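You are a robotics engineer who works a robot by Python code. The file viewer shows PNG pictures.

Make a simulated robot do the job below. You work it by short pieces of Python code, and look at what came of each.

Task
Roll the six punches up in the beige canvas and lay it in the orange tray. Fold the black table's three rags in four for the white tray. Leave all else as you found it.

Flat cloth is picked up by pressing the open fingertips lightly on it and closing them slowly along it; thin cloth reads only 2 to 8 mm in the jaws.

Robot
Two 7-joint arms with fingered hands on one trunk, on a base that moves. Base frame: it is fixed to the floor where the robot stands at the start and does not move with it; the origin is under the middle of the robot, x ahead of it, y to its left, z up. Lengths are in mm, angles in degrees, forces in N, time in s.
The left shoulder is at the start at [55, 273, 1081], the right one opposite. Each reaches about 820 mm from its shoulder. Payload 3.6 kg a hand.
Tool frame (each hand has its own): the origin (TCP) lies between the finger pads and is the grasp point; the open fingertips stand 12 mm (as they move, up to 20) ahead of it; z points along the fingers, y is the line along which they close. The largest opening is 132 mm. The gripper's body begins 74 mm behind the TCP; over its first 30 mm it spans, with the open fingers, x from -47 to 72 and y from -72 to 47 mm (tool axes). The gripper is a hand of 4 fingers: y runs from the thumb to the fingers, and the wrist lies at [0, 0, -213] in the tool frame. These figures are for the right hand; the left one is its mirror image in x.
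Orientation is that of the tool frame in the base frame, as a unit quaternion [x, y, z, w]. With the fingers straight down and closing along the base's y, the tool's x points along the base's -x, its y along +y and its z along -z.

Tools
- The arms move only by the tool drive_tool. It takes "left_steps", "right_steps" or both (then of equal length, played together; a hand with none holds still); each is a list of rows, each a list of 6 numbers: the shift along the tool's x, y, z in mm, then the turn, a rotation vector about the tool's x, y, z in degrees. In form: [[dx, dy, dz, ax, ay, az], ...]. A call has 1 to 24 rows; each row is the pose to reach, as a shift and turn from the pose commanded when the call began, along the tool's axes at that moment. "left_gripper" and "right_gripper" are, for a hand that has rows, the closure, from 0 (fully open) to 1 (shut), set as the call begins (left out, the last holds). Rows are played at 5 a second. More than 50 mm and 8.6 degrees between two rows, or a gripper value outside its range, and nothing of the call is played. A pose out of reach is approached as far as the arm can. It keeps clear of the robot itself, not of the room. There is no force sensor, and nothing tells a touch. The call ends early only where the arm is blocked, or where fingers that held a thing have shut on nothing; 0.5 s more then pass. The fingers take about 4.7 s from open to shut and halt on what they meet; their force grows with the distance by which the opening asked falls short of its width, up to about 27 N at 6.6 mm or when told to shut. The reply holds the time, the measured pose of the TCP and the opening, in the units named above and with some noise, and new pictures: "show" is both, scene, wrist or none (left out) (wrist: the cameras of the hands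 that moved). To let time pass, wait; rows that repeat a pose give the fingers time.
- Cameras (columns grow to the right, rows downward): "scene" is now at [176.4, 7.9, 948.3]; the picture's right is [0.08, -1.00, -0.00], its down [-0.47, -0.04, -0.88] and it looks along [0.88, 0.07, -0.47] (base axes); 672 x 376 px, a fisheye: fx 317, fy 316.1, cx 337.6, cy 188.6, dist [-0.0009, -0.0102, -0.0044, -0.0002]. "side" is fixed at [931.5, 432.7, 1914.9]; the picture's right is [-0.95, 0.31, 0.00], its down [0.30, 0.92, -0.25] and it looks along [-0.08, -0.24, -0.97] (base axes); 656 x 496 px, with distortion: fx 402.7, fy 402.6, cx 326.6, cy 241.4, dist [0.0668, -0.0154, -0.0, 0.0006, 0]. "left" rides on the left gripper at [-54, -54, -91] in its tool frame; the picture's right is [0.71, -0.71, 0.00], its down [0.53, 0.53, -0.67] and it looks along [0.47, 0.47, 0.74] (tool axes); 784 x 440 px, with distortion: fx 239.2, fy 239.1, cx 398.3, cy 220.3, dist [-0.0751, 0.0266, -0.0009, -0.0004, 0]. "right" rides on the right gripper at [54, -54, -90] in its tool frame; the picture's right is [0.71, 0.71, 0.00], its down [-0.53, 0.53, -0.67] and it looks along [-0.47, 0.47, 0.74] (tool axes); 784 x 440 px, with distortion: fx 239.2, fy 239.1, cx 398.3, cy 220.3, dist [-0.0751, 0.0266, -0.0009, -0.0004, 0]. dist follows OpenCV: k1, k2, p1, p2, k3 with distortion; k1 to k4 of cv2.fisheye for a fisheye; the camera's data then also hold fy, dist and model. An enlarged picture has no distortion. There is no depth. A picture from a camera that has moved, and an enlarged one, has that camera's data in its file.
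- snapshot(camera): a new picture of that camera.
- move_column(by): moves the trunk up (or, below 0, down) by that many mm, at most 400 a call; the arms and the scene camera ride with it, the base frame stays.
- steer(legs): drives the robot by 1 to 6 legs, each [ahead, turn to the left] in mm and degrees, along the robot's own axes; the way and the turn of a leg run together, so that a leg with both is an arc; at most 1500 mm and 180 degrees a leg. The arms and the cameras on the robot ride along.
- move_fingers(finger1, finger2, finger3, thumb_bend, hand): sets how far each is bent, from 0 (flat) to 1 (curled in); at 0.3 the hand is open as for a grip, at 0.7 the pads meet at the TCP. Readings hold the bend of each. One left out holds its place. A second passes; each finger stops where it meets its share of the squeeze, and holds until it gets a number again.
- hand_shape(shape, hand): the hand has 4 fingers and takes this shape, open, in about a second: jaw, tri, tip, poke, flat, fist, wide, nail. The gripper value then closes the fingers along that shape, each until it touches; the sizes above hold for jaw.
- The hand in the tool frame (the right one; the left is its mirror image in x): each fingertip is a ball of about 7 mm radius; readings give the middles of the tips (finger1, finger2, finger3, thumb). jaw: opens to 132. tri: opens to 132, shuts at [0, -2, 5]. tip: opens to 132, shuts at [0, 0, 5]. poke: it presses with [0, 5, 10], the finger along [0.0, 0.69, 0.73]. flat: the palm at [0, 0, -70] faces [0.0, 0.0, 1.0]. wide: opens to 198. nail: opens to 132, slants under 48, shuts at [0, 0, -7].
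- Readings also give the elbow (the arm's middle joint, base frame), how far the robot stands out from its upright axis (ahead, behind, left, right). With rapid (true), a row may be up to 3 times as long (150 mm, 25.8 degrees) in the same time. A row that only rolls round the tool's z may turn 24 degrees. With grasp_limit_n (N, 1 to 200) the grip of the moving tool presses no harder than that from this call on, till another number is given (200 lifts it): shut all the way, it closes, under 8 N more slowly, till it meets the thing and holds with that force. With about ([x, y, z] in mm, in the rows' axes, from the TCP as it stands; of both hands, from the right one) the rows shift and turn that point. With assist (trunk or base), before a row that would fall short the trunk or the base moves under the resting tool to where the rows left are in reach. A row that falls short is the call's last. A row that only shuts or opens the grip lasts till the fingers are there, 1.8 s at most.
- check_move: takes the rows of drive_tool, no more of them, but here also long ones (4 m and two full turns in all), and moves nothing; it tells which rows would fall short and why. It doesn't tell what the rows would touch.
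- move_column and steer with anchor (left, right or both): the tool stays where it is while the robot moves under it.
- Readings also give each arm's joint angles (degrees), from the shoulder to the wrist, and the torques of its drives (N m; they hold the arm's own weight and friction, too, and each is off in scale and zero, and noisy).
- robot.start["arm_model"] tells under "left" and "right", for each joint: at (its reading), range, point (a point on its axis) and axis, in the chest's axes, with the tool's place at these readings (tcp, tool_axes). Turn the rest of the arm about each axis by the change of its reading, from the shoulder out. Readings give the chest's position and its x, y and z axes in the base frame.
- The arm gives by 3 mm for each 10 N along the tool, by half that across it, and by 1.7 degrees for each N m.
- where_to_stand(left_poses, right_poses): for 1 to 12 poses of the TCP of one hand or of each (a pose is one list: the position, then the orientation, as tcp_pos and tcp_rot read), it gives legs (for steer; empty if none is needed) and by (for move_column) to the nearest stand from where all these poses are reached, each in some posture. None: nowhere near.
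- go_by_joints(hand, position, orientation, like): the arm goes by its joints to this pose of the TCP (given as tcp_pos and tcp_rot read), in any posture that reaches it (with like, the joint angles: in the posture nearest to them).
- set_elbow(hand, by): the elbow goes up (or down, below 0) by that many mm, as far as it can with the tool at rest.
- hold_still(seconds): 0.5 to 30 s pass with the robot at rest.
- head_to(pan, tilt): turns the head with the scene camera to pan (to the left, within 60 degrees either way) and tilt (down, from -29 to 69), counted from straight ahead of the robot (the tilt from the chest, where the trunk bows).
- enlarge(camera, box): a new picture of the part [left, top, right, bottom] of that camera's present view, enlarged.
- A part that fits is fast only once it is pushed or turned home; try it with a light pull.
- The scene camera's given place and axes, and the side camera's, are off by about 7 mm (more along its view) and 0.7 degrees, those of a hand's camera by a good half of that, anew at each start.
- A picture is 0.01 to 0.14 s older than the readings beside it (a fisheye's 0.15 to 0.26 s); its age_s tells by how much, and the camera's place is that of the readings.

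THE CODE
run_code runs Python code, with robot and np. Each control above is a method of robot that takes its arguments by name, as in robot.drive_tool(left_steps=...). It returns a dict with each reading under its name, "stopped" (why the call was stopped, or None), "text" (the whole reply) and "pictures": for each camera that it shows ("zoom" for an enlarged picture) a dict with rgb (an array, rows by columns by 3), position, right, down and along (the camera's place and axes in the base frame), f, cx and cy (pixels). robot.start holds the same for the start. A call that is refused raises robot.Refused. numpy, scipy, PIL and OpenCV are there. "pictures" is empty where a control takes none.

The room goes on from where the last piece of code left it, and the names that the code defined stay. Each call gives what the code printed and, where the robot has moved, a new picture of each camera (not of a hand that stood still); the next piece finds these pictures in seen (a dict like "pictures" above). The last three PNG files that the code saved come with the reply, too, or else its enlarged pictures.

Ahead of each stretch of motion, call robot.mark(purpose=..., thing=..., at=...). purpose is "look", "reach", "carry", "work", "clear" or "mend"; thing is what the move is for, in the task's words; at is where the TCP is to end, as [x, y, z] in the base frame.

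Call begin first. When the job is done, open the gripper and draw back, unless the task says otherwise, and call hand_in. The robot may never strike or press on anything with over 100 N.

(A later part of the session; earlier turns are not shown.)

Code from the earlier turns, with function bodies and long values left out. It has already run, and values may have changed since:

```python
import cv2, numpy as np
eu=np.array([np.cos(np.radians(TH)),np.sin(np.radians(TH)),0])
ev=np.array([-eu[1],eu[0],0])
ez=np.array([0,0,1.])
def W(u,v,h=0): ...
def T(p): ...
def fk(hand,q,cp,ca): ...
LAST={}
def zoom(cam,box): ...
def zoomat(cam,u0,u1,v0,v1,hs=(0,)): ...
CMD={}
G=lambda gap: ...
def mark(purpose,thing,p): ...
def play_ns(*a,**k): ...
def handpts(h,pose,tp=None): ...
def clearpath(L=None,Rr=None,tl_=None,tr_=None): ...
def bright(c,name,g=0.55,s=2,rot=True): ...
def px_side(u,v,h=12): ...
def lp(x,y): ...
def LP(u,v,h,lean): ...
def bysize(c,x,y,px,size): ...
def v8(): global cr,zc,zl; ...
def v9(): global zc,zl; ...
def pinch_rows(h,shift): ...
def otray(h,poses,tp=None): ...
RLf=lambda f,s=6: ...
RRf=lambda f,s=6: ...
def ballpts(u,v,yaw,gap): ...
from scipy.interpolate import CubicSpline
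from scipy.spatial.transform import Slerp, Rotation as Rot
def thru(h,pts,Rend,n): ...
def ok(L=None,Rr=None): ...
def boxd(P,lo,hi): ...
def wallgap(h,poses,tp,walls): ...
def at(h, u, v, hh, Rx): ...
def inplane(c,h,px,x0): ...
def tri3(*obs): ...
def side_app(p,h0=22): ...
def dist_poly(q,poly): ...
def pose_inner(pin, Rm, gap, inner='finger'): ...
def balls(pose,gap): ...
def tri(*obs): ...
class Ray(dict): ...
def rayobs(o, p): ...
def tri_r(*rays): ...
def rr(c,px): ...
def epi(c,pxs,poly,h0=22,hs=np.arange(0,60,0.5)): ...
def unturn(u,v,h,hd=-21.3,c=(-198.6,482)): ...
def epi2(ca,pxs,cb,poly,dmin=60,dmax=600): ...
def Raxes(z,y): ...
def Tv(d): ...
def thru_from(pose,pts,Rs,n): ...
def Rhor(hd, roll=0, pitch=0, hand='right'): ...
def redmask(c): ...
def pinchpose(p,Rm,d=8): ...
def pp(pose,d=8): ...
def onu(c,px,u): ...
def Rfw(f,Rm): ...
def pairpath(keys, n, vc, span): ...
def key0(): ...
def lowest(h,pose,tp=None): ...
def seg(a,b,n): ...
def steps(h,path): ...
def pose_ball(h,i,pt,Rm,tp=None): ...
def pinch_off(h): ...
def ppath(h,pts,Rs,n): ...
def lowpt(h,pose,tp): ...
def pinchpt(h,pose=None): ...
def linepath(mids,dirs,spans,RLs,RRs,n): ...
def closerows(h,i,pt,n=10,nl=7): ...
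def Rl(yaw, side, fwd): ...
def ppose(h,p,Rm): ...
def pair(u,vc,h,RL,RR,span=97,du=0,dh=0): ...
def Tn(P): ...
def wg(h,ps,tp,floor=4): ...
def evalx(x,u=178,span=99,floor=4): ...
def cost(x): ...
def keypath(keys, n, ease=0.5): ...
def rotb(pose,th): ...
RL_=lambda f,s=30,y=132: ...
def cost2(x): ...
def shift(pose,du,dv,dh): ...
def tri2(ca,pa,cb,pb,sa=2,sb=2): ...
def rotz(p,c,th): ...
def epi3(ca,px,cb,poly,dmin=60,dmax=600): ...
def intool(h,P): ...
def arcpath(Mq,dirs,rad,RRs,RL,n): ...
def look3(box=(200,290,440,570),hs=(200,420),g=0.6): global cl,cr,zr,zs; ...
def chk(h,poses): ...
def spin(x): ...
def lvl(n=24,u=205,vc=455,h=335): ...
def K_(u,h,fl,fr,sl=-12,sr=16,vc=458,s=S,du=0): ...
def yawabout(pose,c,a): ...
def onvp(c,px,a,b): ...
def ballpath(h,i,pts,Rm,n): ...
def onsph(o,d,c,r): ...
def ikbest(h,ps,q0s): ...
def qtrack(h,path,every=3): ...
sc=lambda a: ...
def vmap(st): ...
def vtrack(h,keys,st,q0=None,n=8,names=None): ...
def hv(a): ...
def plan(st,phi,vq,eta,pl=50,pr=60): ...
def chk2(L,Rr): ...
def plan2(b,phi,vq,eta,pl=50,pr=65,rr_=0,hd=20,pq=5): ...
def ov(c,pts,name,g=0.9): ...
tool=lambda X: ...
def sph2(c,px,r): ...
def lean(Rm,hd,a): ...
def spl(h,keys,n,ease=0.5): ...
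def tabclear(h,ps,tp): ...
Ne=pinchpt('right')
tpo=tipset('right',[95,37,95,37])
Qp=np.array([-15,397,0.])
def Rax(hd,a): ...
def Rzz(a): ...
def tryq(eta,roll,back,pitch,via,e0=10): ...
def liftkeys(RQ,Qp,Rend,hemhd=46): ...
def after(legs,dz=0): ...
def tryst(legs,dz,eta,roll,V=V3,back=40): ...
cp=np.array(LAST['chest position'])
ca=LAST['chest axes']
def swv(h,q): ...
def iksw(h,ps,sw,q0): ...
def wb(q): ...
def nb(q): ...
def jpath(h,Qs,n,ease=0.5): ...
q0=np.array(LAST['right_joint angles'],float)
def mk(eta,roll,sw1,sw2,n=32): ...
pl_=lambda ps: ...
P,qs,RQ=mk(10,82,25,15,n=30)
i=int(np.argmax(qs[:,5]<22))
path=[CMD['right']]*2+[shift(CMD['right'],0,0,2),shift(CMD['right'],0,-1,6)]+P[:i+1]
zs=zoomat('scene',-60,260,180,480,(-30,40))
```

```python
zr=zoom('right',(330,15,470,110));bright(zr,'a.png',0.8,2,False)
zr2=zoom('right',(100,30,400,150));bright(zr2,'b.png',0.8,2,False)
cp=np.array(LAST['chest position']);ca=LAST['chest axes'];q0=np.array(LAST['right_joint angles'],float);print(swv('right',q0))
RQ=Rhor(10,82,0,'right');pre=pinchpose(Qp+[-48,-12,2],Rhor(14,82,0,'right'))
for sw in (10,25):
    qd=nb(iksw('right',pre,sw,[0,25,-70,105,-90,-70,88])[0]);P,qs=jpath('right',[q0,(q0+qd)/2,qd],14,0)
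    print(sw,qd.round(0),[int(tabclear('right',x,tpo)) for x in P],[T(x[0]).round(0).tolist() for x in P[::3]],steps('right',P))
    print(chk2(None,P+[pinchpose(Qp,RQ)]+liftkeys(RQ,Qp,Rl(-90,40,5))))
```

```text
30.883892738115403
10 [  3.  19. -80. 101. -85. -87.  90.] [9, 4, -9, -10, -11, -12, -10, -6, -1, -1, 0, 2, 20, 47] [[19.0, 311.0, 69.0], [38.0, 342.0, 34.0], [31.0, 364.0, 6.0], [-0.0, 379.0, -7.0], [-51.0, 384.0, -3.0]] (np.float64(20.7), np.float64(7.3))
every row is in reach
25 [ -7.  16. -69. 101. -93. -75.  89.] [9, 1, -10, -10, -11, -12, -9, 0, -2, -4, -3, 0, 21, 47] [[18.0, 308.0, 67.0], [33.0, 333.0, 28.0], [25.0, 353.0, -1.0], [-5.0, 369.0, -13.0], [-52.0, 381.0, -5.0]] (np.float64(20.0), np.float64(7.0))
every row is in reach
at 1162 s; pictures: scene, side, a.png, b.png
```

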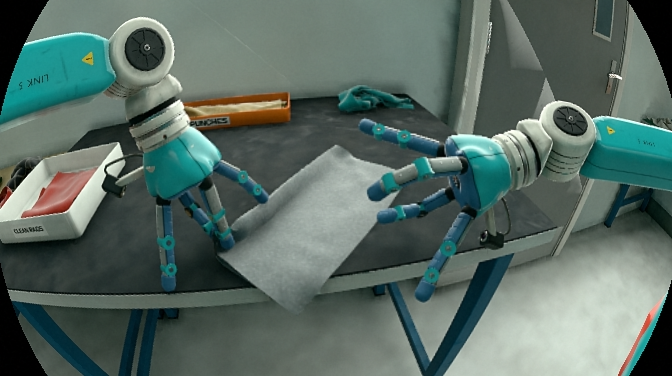

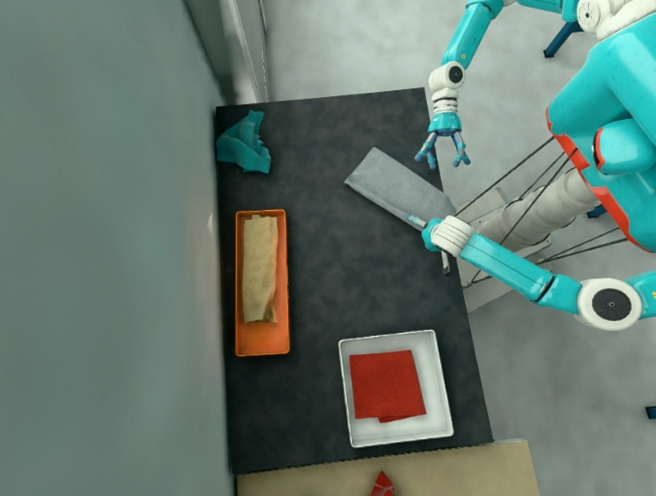

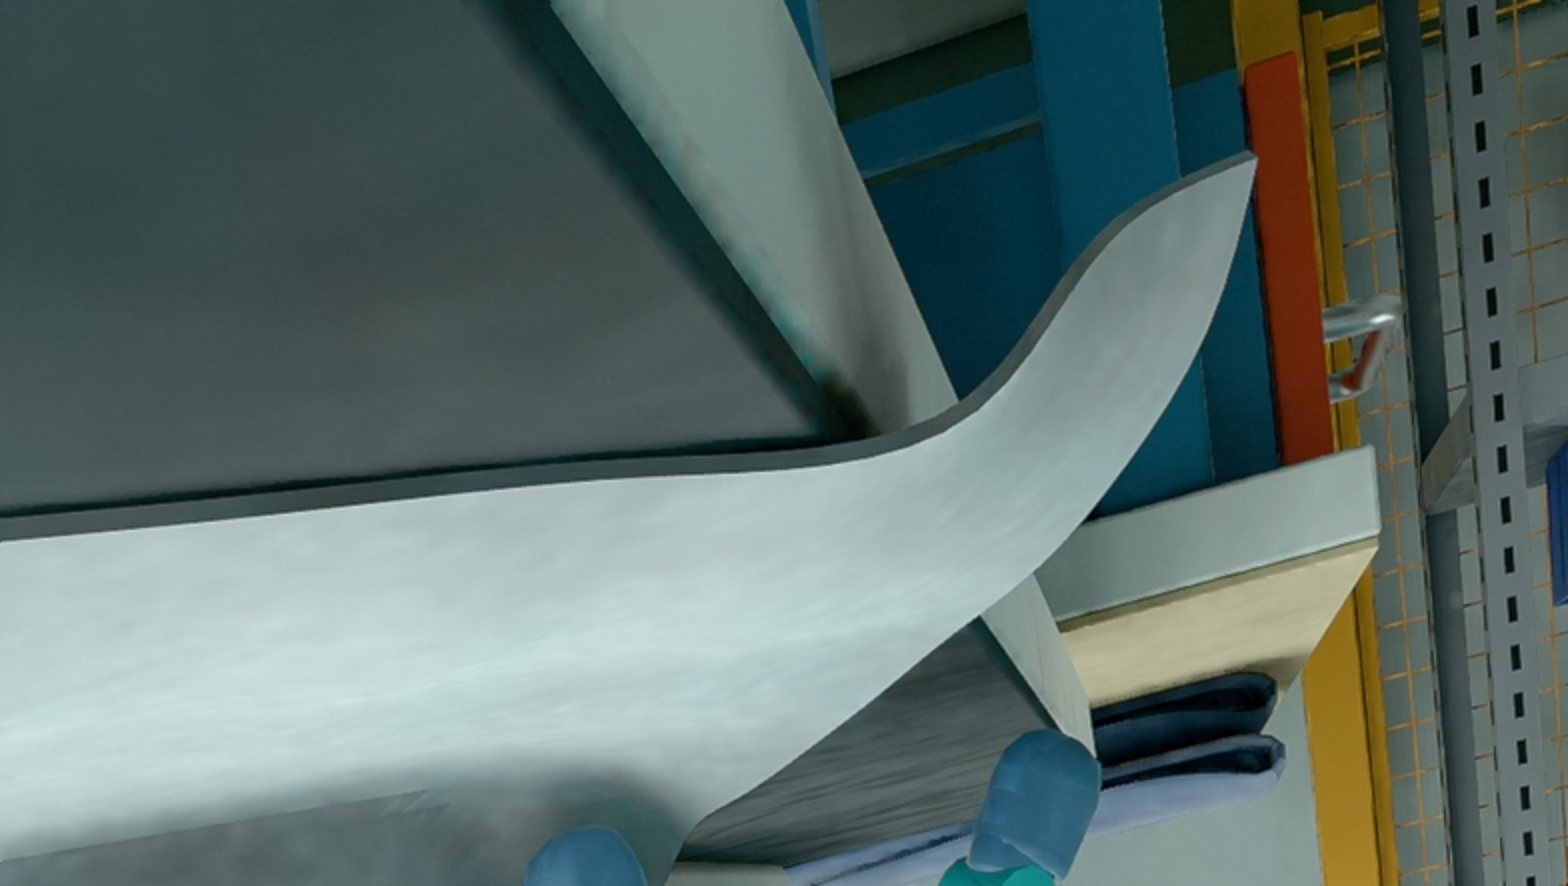

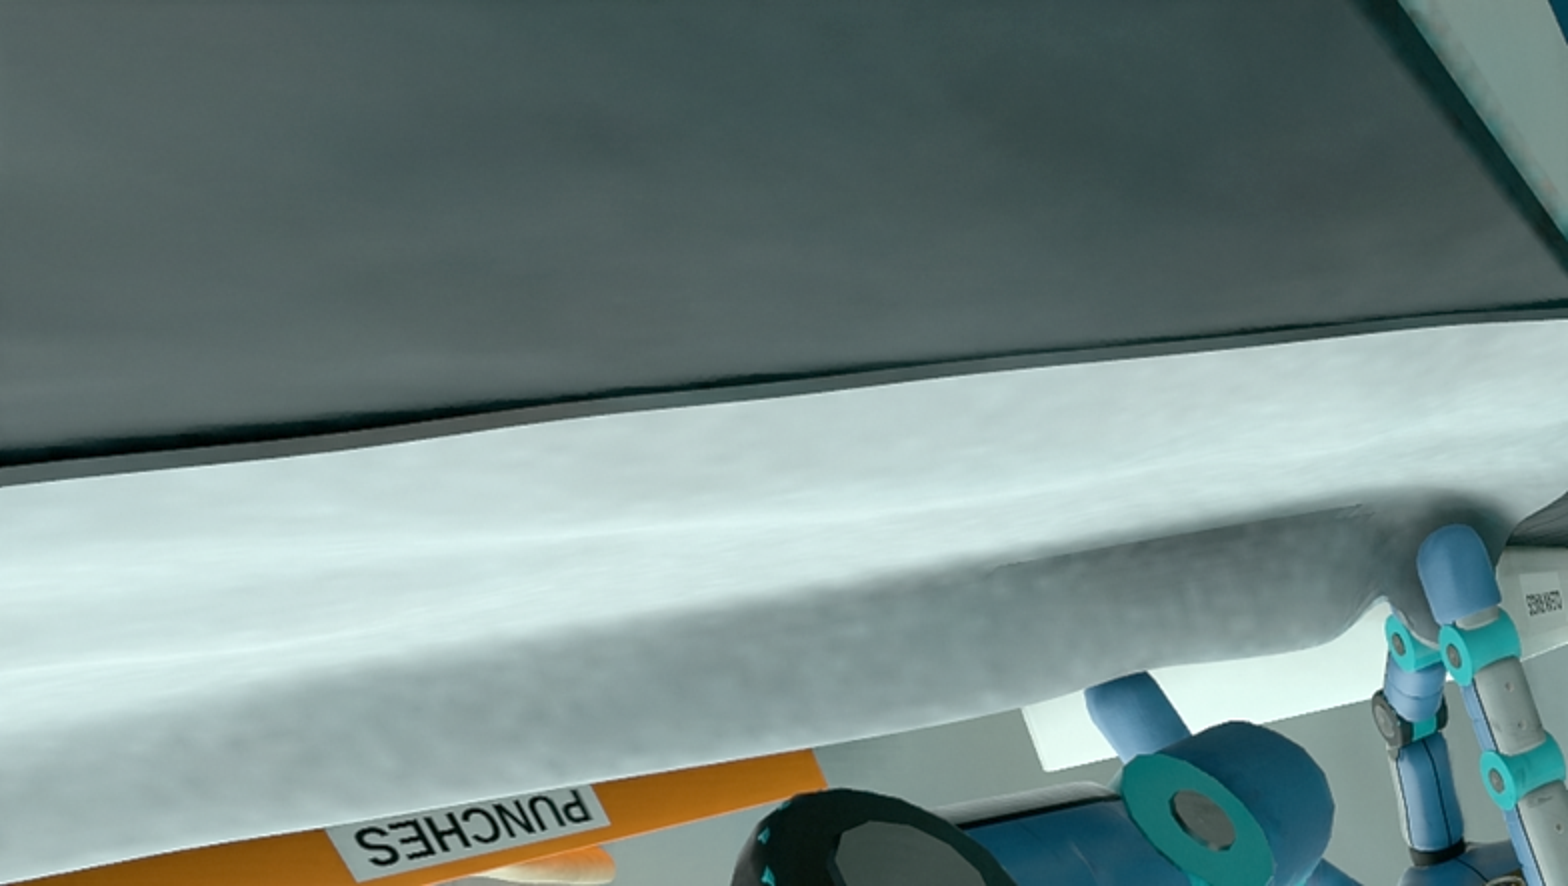

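```python
cands=[]
for via,hd,pt,swv_ in [((-45,335,72),55,3,28),((-45,345,65),55,0,28),((-40,345,72),55,-4,28),((-50,350,60),50,0,25),((-45,345,68),55,0,35),((-45,345,68),55,0,18)]:
    qd=nb(iksw('right',pre,18,[0,25,-70,105,-90,-70,88])[0])
    qc=nb(iksw('right',pinchpose(via,Rhor(hd,72,pt,'right')),swv_,qd)[0])
    P,qs=jpath('right',[q0,qc,qd],15,0.3);P[-1]=pre
    r=chk2(None,P+[pinchpose(Qp,RQ)]+liftkeys(RQ,Qp,Rl(-90,40,5)))
    print(via,qc.round(0),[int(tabclear('right',x,tpo)) for x in P],steps('right',P),r[:110]);cands.append(P)
```

```text
(-45, 335, 72) [-14.  51. -49. 129. -89. -23.  93.] [23, 16, 15, 23, 32, 39, 41, 38, 33, 28, 28, 31, 28, 34, 47] (np.float64(16.5), np.float64(6.7)) every row is in reach
(-45, 345, 65) [ -12.   49.  -51.  125. -100.  -25.  102.] [18, 8, 2, 8, 18, 27, 33, 36, 35, 32, 29, 30, 31, 35, 47] (np.float64(16.6), np.float64(6.7)) every row is in reach
(-40, 345, 72) [ -12.   48.  -51.  123. -110.  -27.  112.] [17, 6, 0, -2, 6, 17, 27, 34, 38, 37, 32, 28, 31, 35, 47] (np.float64(21.2), np.float64(6.9)) every row is in reach
(-50, 350, 60) [-10.  47. -57. 125. -93. -33.  93.] [20, 11, 6, 12, 22, 29, 35, 37, 36, 34, 33, 35, 32, 36, 47] (np.float64(16.7), np.float64(6.4)) every row is in reach
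(-45, 345, 68) [ -17.   45.  -44.  126. -105.  -18.  104.] [17, 6, 1, 10, 21, 30, 37, 41, 40, 37, 33, 32, 35, 36, 47] (np.float64(17.6), np.float64(6.9)) every row is in reach
(-45, 345, 68) [ -4.  54. -61. 126. -93. -34.  99.] [23, 16, 11, 13, 20, 29, 35, 37, 35, 30, 27, 28, 30, 33, 47] (np.float64(17.6), np.float64(6.6)) every row is in reach
at 1162 s; pictures: scene, side
```

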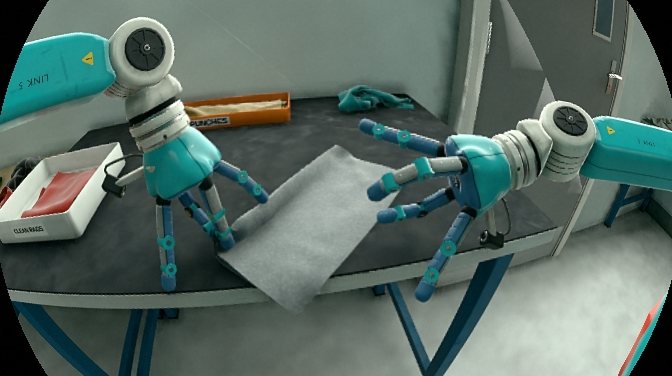

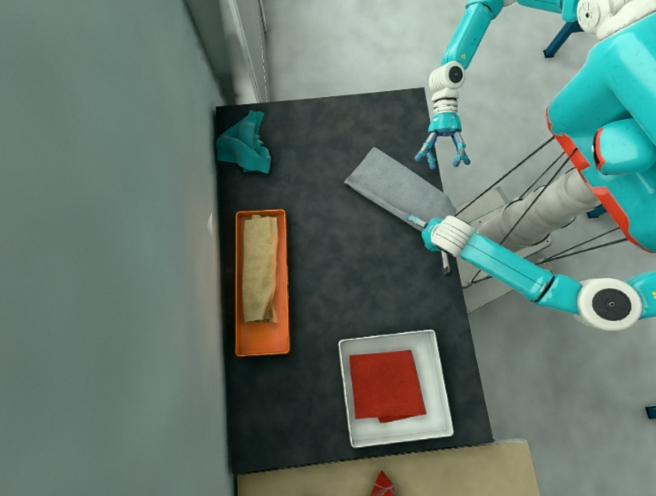

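```python
P=cands[0]
C_=[W(-37,392,-16),W(-22,410,0),W(-18,370,-4)]
print([int(min((np.linalg.norm(handpts('right',x,tpo)[0]-c,axis=1)-handpts('right',x,tpo)[1]).min() for c in C_)) for x in P])
mark('reach','grey rag',pinchpose(Qp,RQ)[0]);play_ns(None,P);print('elbow',T(LAST['right_elbow']))
zr=zoom('right',(280,40,520,240));bright(zr,'a.png',0.6,2,False)
zs=zoomat('scene',-70,40,340,450,(-45,40));bright(zs,'b.png',0.7,2,False)
```

```text
[81, 70, 61, 57, 56, 56, 55, 52, 45, 37, 29, 25, 28, 24, 27]
right tcp [-70.6 383.    1.8] err [ 0.2 -0.1 -0.2] rot err 0.3 gap 60.8 tip h [-10.9  39.   15.3 -34. ] q [ -22.    8.  -54.  101. -109.  -56.   93.]
elbow [-369.9   67.2   78.1]
at 1165 s; pictures: scene, right, side, a.png, b.png
```

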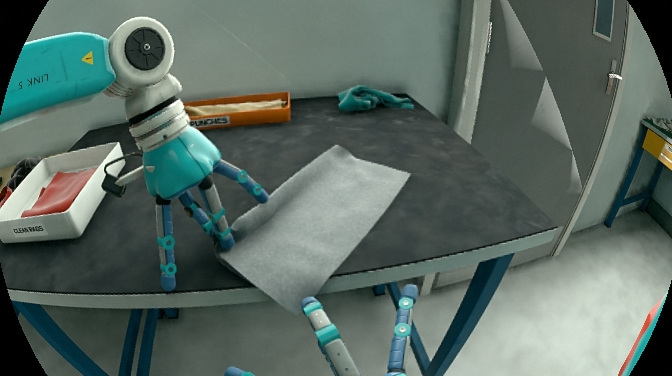

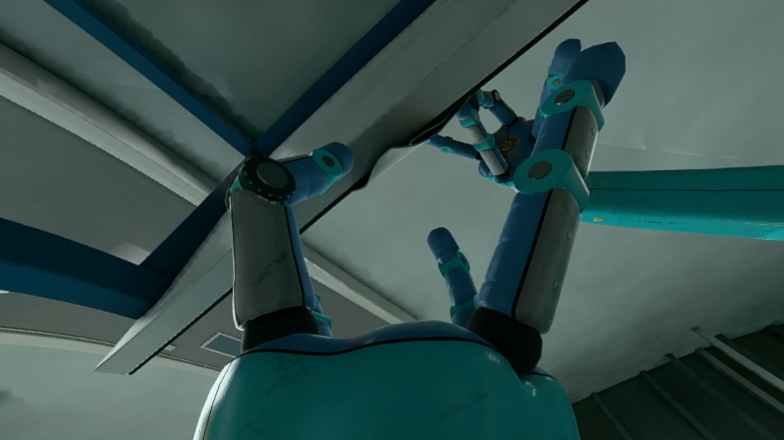

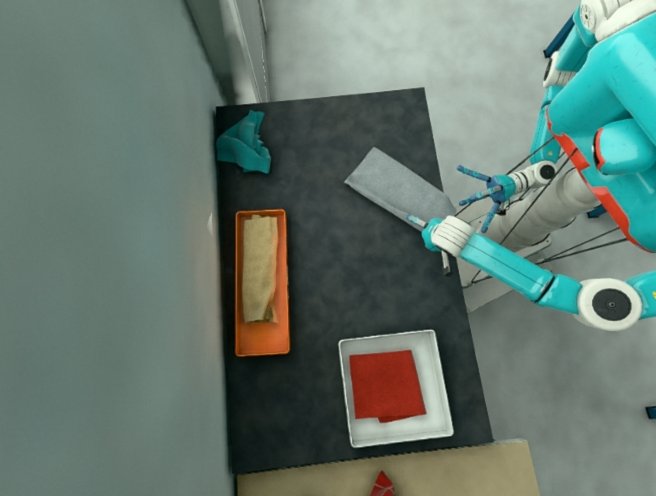

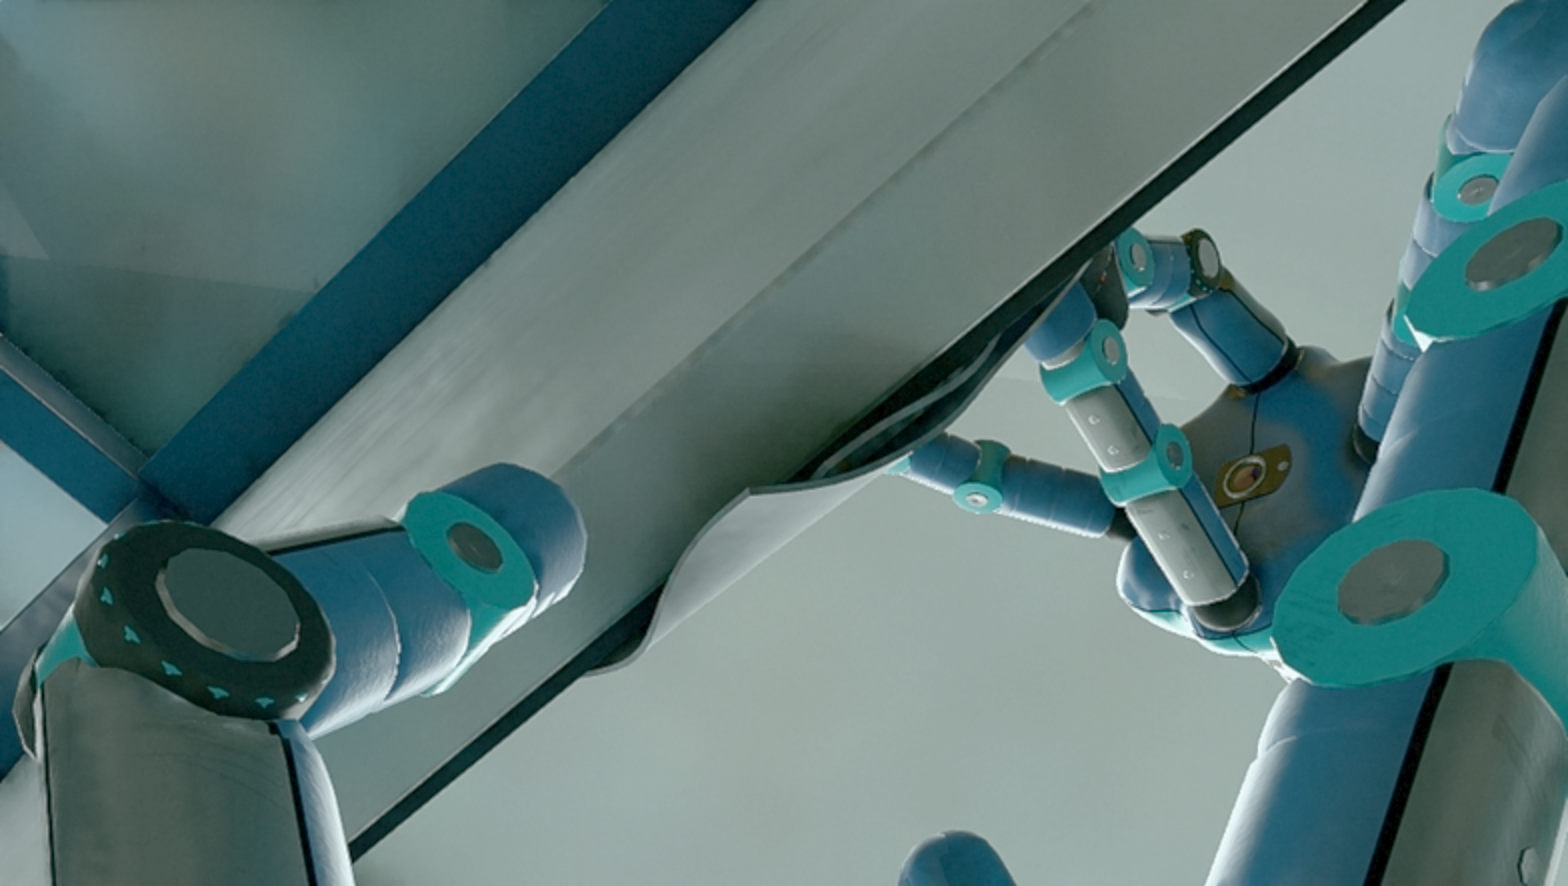

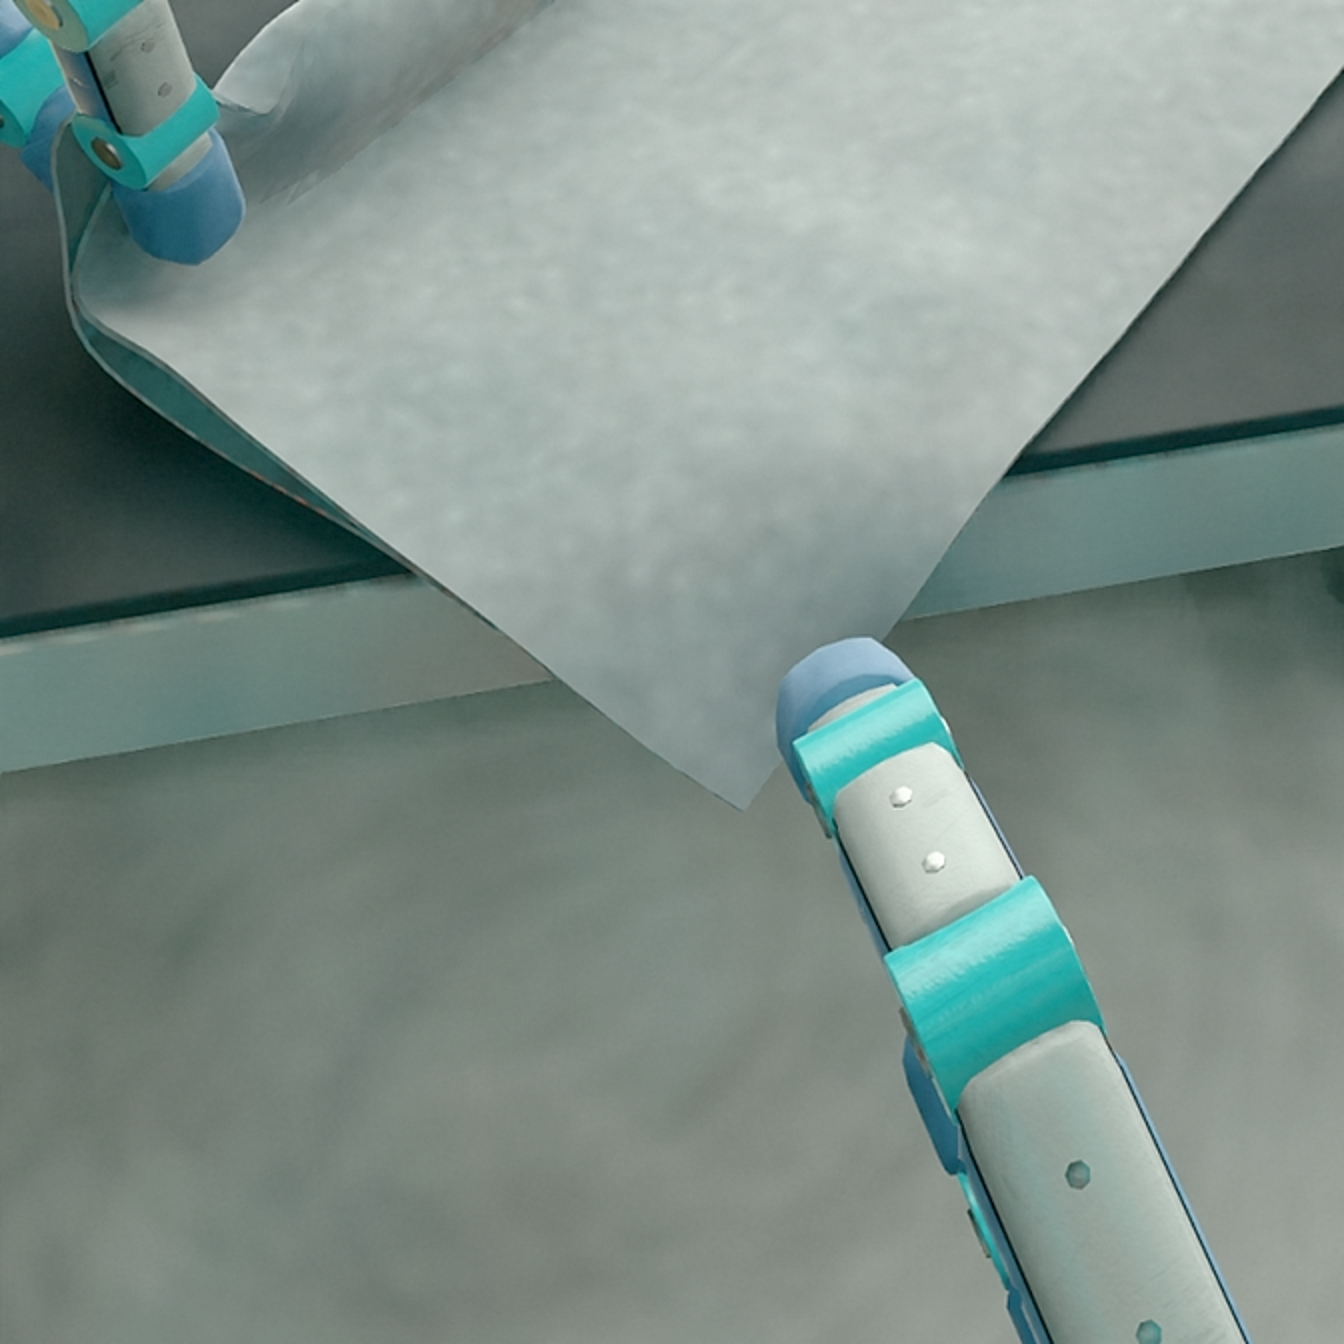

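```python
zr=zoom('right',(370,115,450,195));bright(zr,'a.png',0.5,2,False)
zl=zoom('left',(295,190,335,230));bright(zl,'b.png',0.7,2,False)
```

```text
at 1165 s; pictures: a.png, b.png
```

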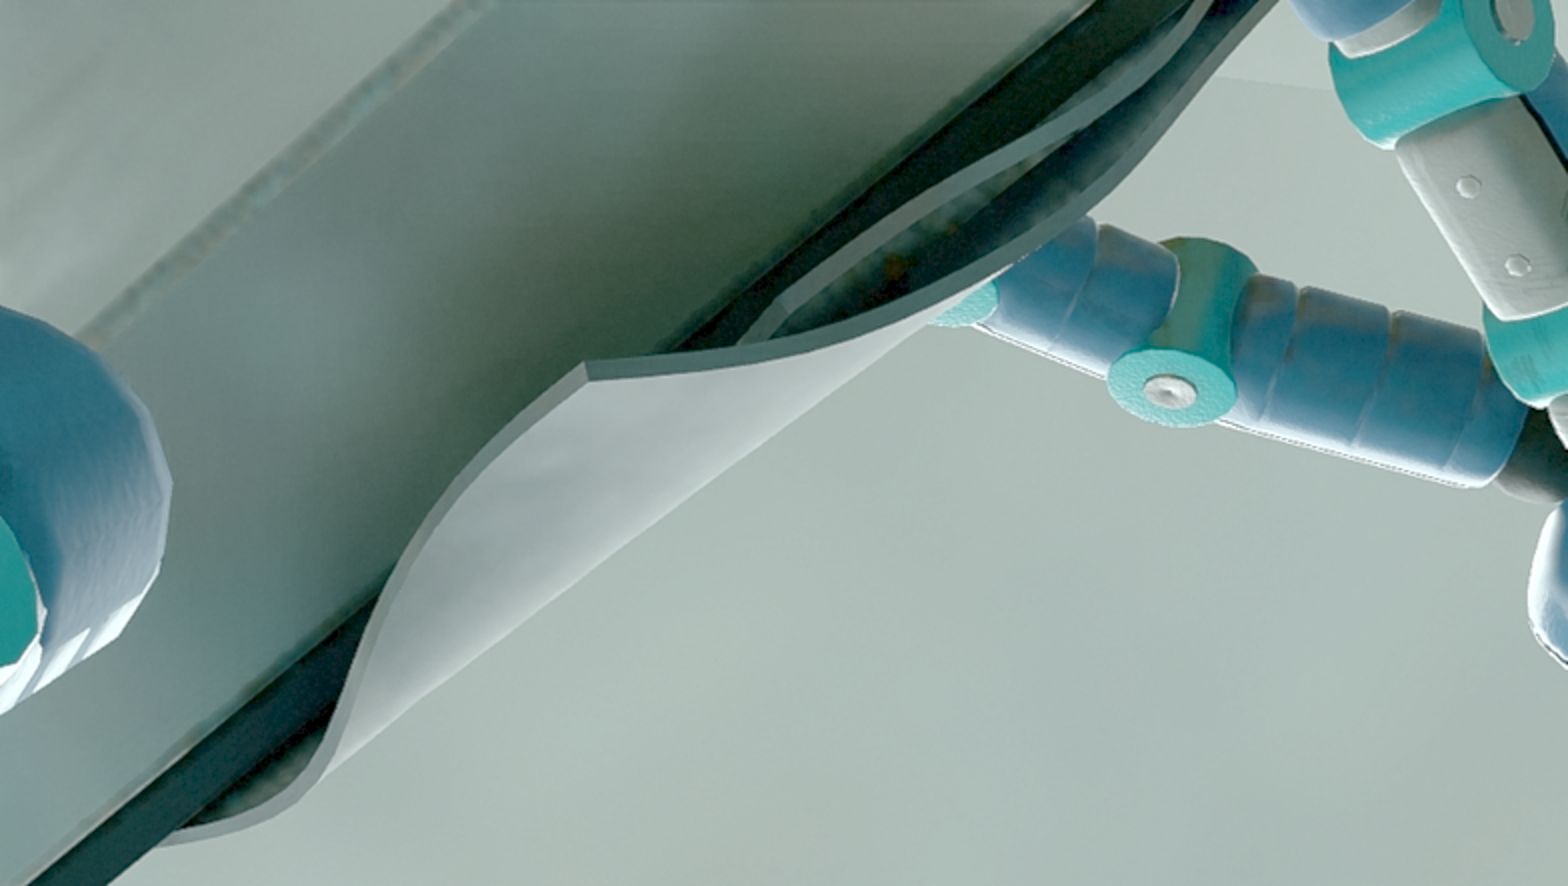

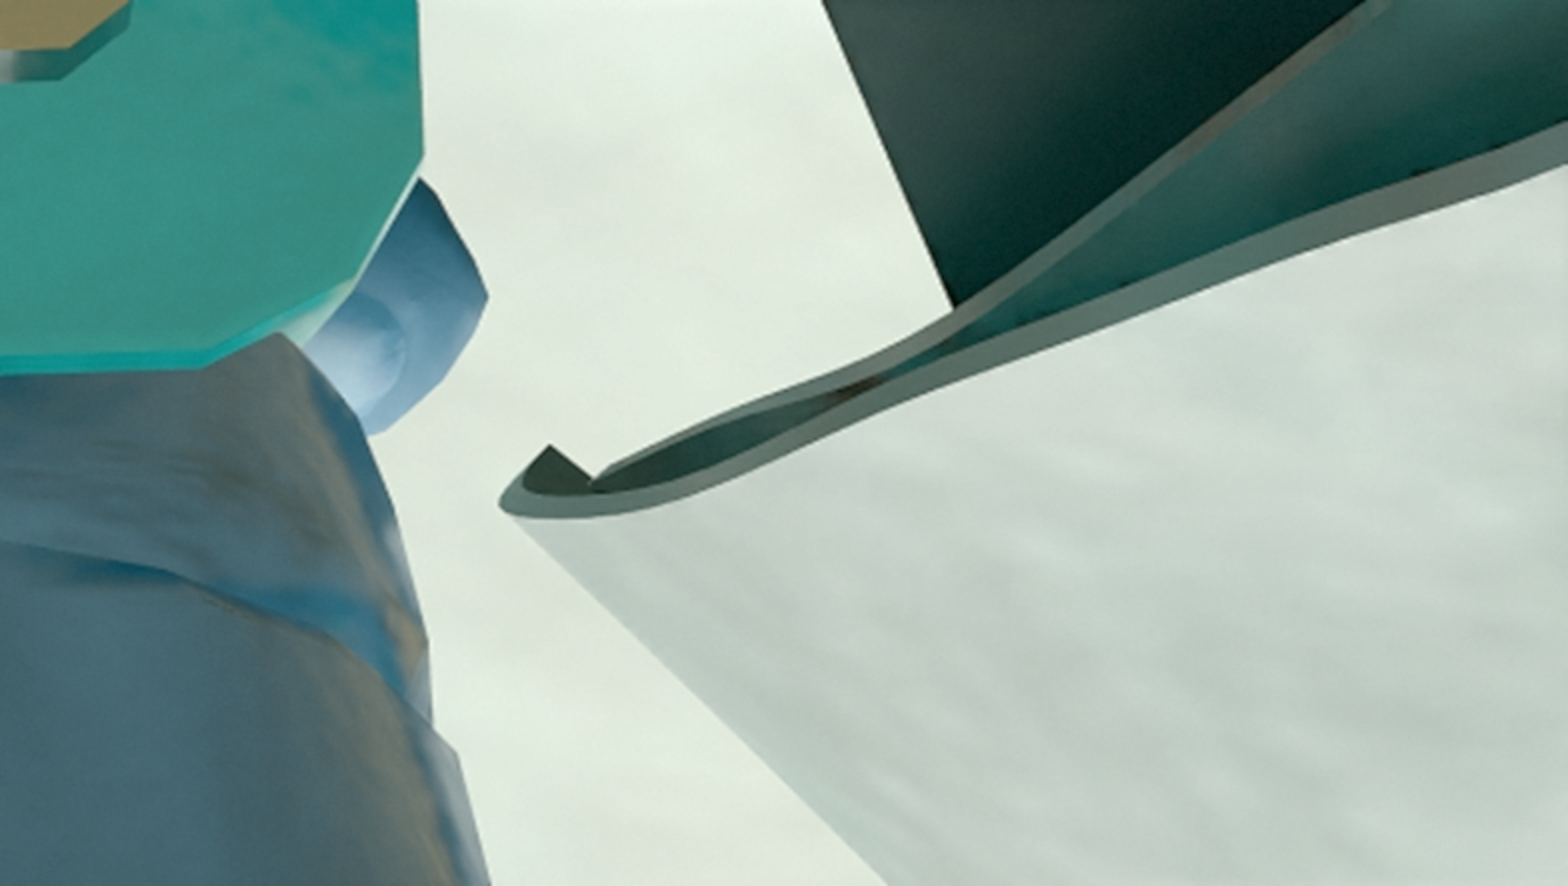

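```python
print('bottom corner',tri2(zr,(777,298),zl,(594,480)))
print('top corner',tri2(zr,(583,365),zl,(549,447)),tri2(zr,(583,365),zs,(745,808)))
print('edge/hem',tri2(zr,(1200,5),zl,(955,310)))
epi2(zr,sc([(777,298),(850,252),(930,200),(1020,150),(1100,95),(1170,45),(1200,5)]),zl,sc([(594,480),(640,450),(740,410),(860,365),(955,315),(1100,205),(1380,0)]),100,220)
print('top hem');epi2(zr,sc([(740,352),(860,325),(980,270),(1100,185),(1200,75),(1260,5)]),zl,sc([(549,447),(510,500),(560,505),(660,492),(760,455),(860,405),(1000,345),(1200,275),(1560,145)]),100,220)
for px in [(130,865),(300,710),(680,350),(900,175)]:
    o,d=rr(zr,(px[0]/2,px[1]/2));o_,d_=T(o),Rot.identity().apply([d@eu,d@ev,d@ez]);t=(-3-o_[0])/d_[0];print(px,'on u=-3',(o_+t*d_).round(1))
```

```text
bottom corner (array([-24.6, 408.8,  -4.4]), [2.5, 2.5])
top corner (array([-32.3, 398.2, -11.8]), [2.1, 2.1]) (array([-37.7, 396.2, -15.8]), [3.1, 3.1])
edge/hem (array([  1. , 442.1,   8.4]), [2.6, 2.6])
(388.5, 149.0) 0.7 [-19.6 409.8  -5. ]
(425.0, 126.0) 2.1 [-15.8 415.   -2.8]
(465.0, 100.0) 0.2 [-10.8 421.   -0.2]
(510.0, 75.0) 0.4 [ -6.3 427.8   2.9]
(550.0, 47.5) 1.8 [ -1.7 434.4   5.3]
(585.0, 22.5) 2.6 [  2.8 440.7   7.5]
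(600.0, 2.5) 1.9 [  5.8 444.2   7.8]
top hem
(370.0, 176.0) 0.5 [-21.3 406.2  -4.5]
(430.0, 162.5) 1.0 [-18.9 412.8  -0. ]
(490.0, 135.0) 1.0 [-13.7 420.9   4.3]
(550.0, 92.5) 2.2 [ -6.1 430.8   8.2]
(600.0, 37.5) 1.4 [  4.5 441.6  11.2]
(630.0, 2.5) 0.4 [ 12.  449.   13.1]
(130, 865) on u=-3 [ -3.  350.8   2.5]
(300, 710) on u=-3 [ -3.  367.6   1.8]
(680, 350) on u=-3 [ -3.  403.2  -0.4]
(900, 175) on u=-3 [ -3.  421.1   0.2]
at 1165 s; pictures: none, as the robot has not moved
```

```python
tl=shift(CMD['left'],*(hv(143)*20));RQ=Rhor(10,82,0,'right')
tr=pinchpose((-66,408,-6),Rhor(12,82,0,'right'))
L=seg(CMD['left'],tl,6);Rr=seg(CMD['right'],tr,6)
print(chk2(L+[tl],Rr+[pinchpose((-15,420,0),RQ)]),clearpath(L,Rr))
mark('work','grey rag',tl[0]);play_ns(L,Rr,gr=G(66))
zr=zoom('right',(350,105,470,215));bright(zr,'a.png',0.5,2,False)
zl=zoom('left',(285,180,345,240));bright(zl,'b.png',0.7,2,False)
zs=zoomat('scene',-70,40,350,470,(-45,40));bright(zs,'c.png',0.7,2,False)
```

```text
every row is in reach [92, 89, 86, 83, 81, 78]
left tcp [ 36.9 480.7  30.4] err [-1.1 -0.4  0.5] rot err 0.4 gap 0.0 tip h [19.4 22.4 35.3 22.9] q [ 73.  11. -75.  64. -90.  74.  90.]
right tcp [-74.1 406.5  -5.6] err [-0.3  0.1  0.4] rot err 0.1 gap 65.6 tip h [-17.8  33.5   7.4 -45.1] q [ -20.    3.  -55.   95. -110.  -59.   94.]
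at 1167 s; pictures: scene, right, left, side, a.png, b.png, c.png
```

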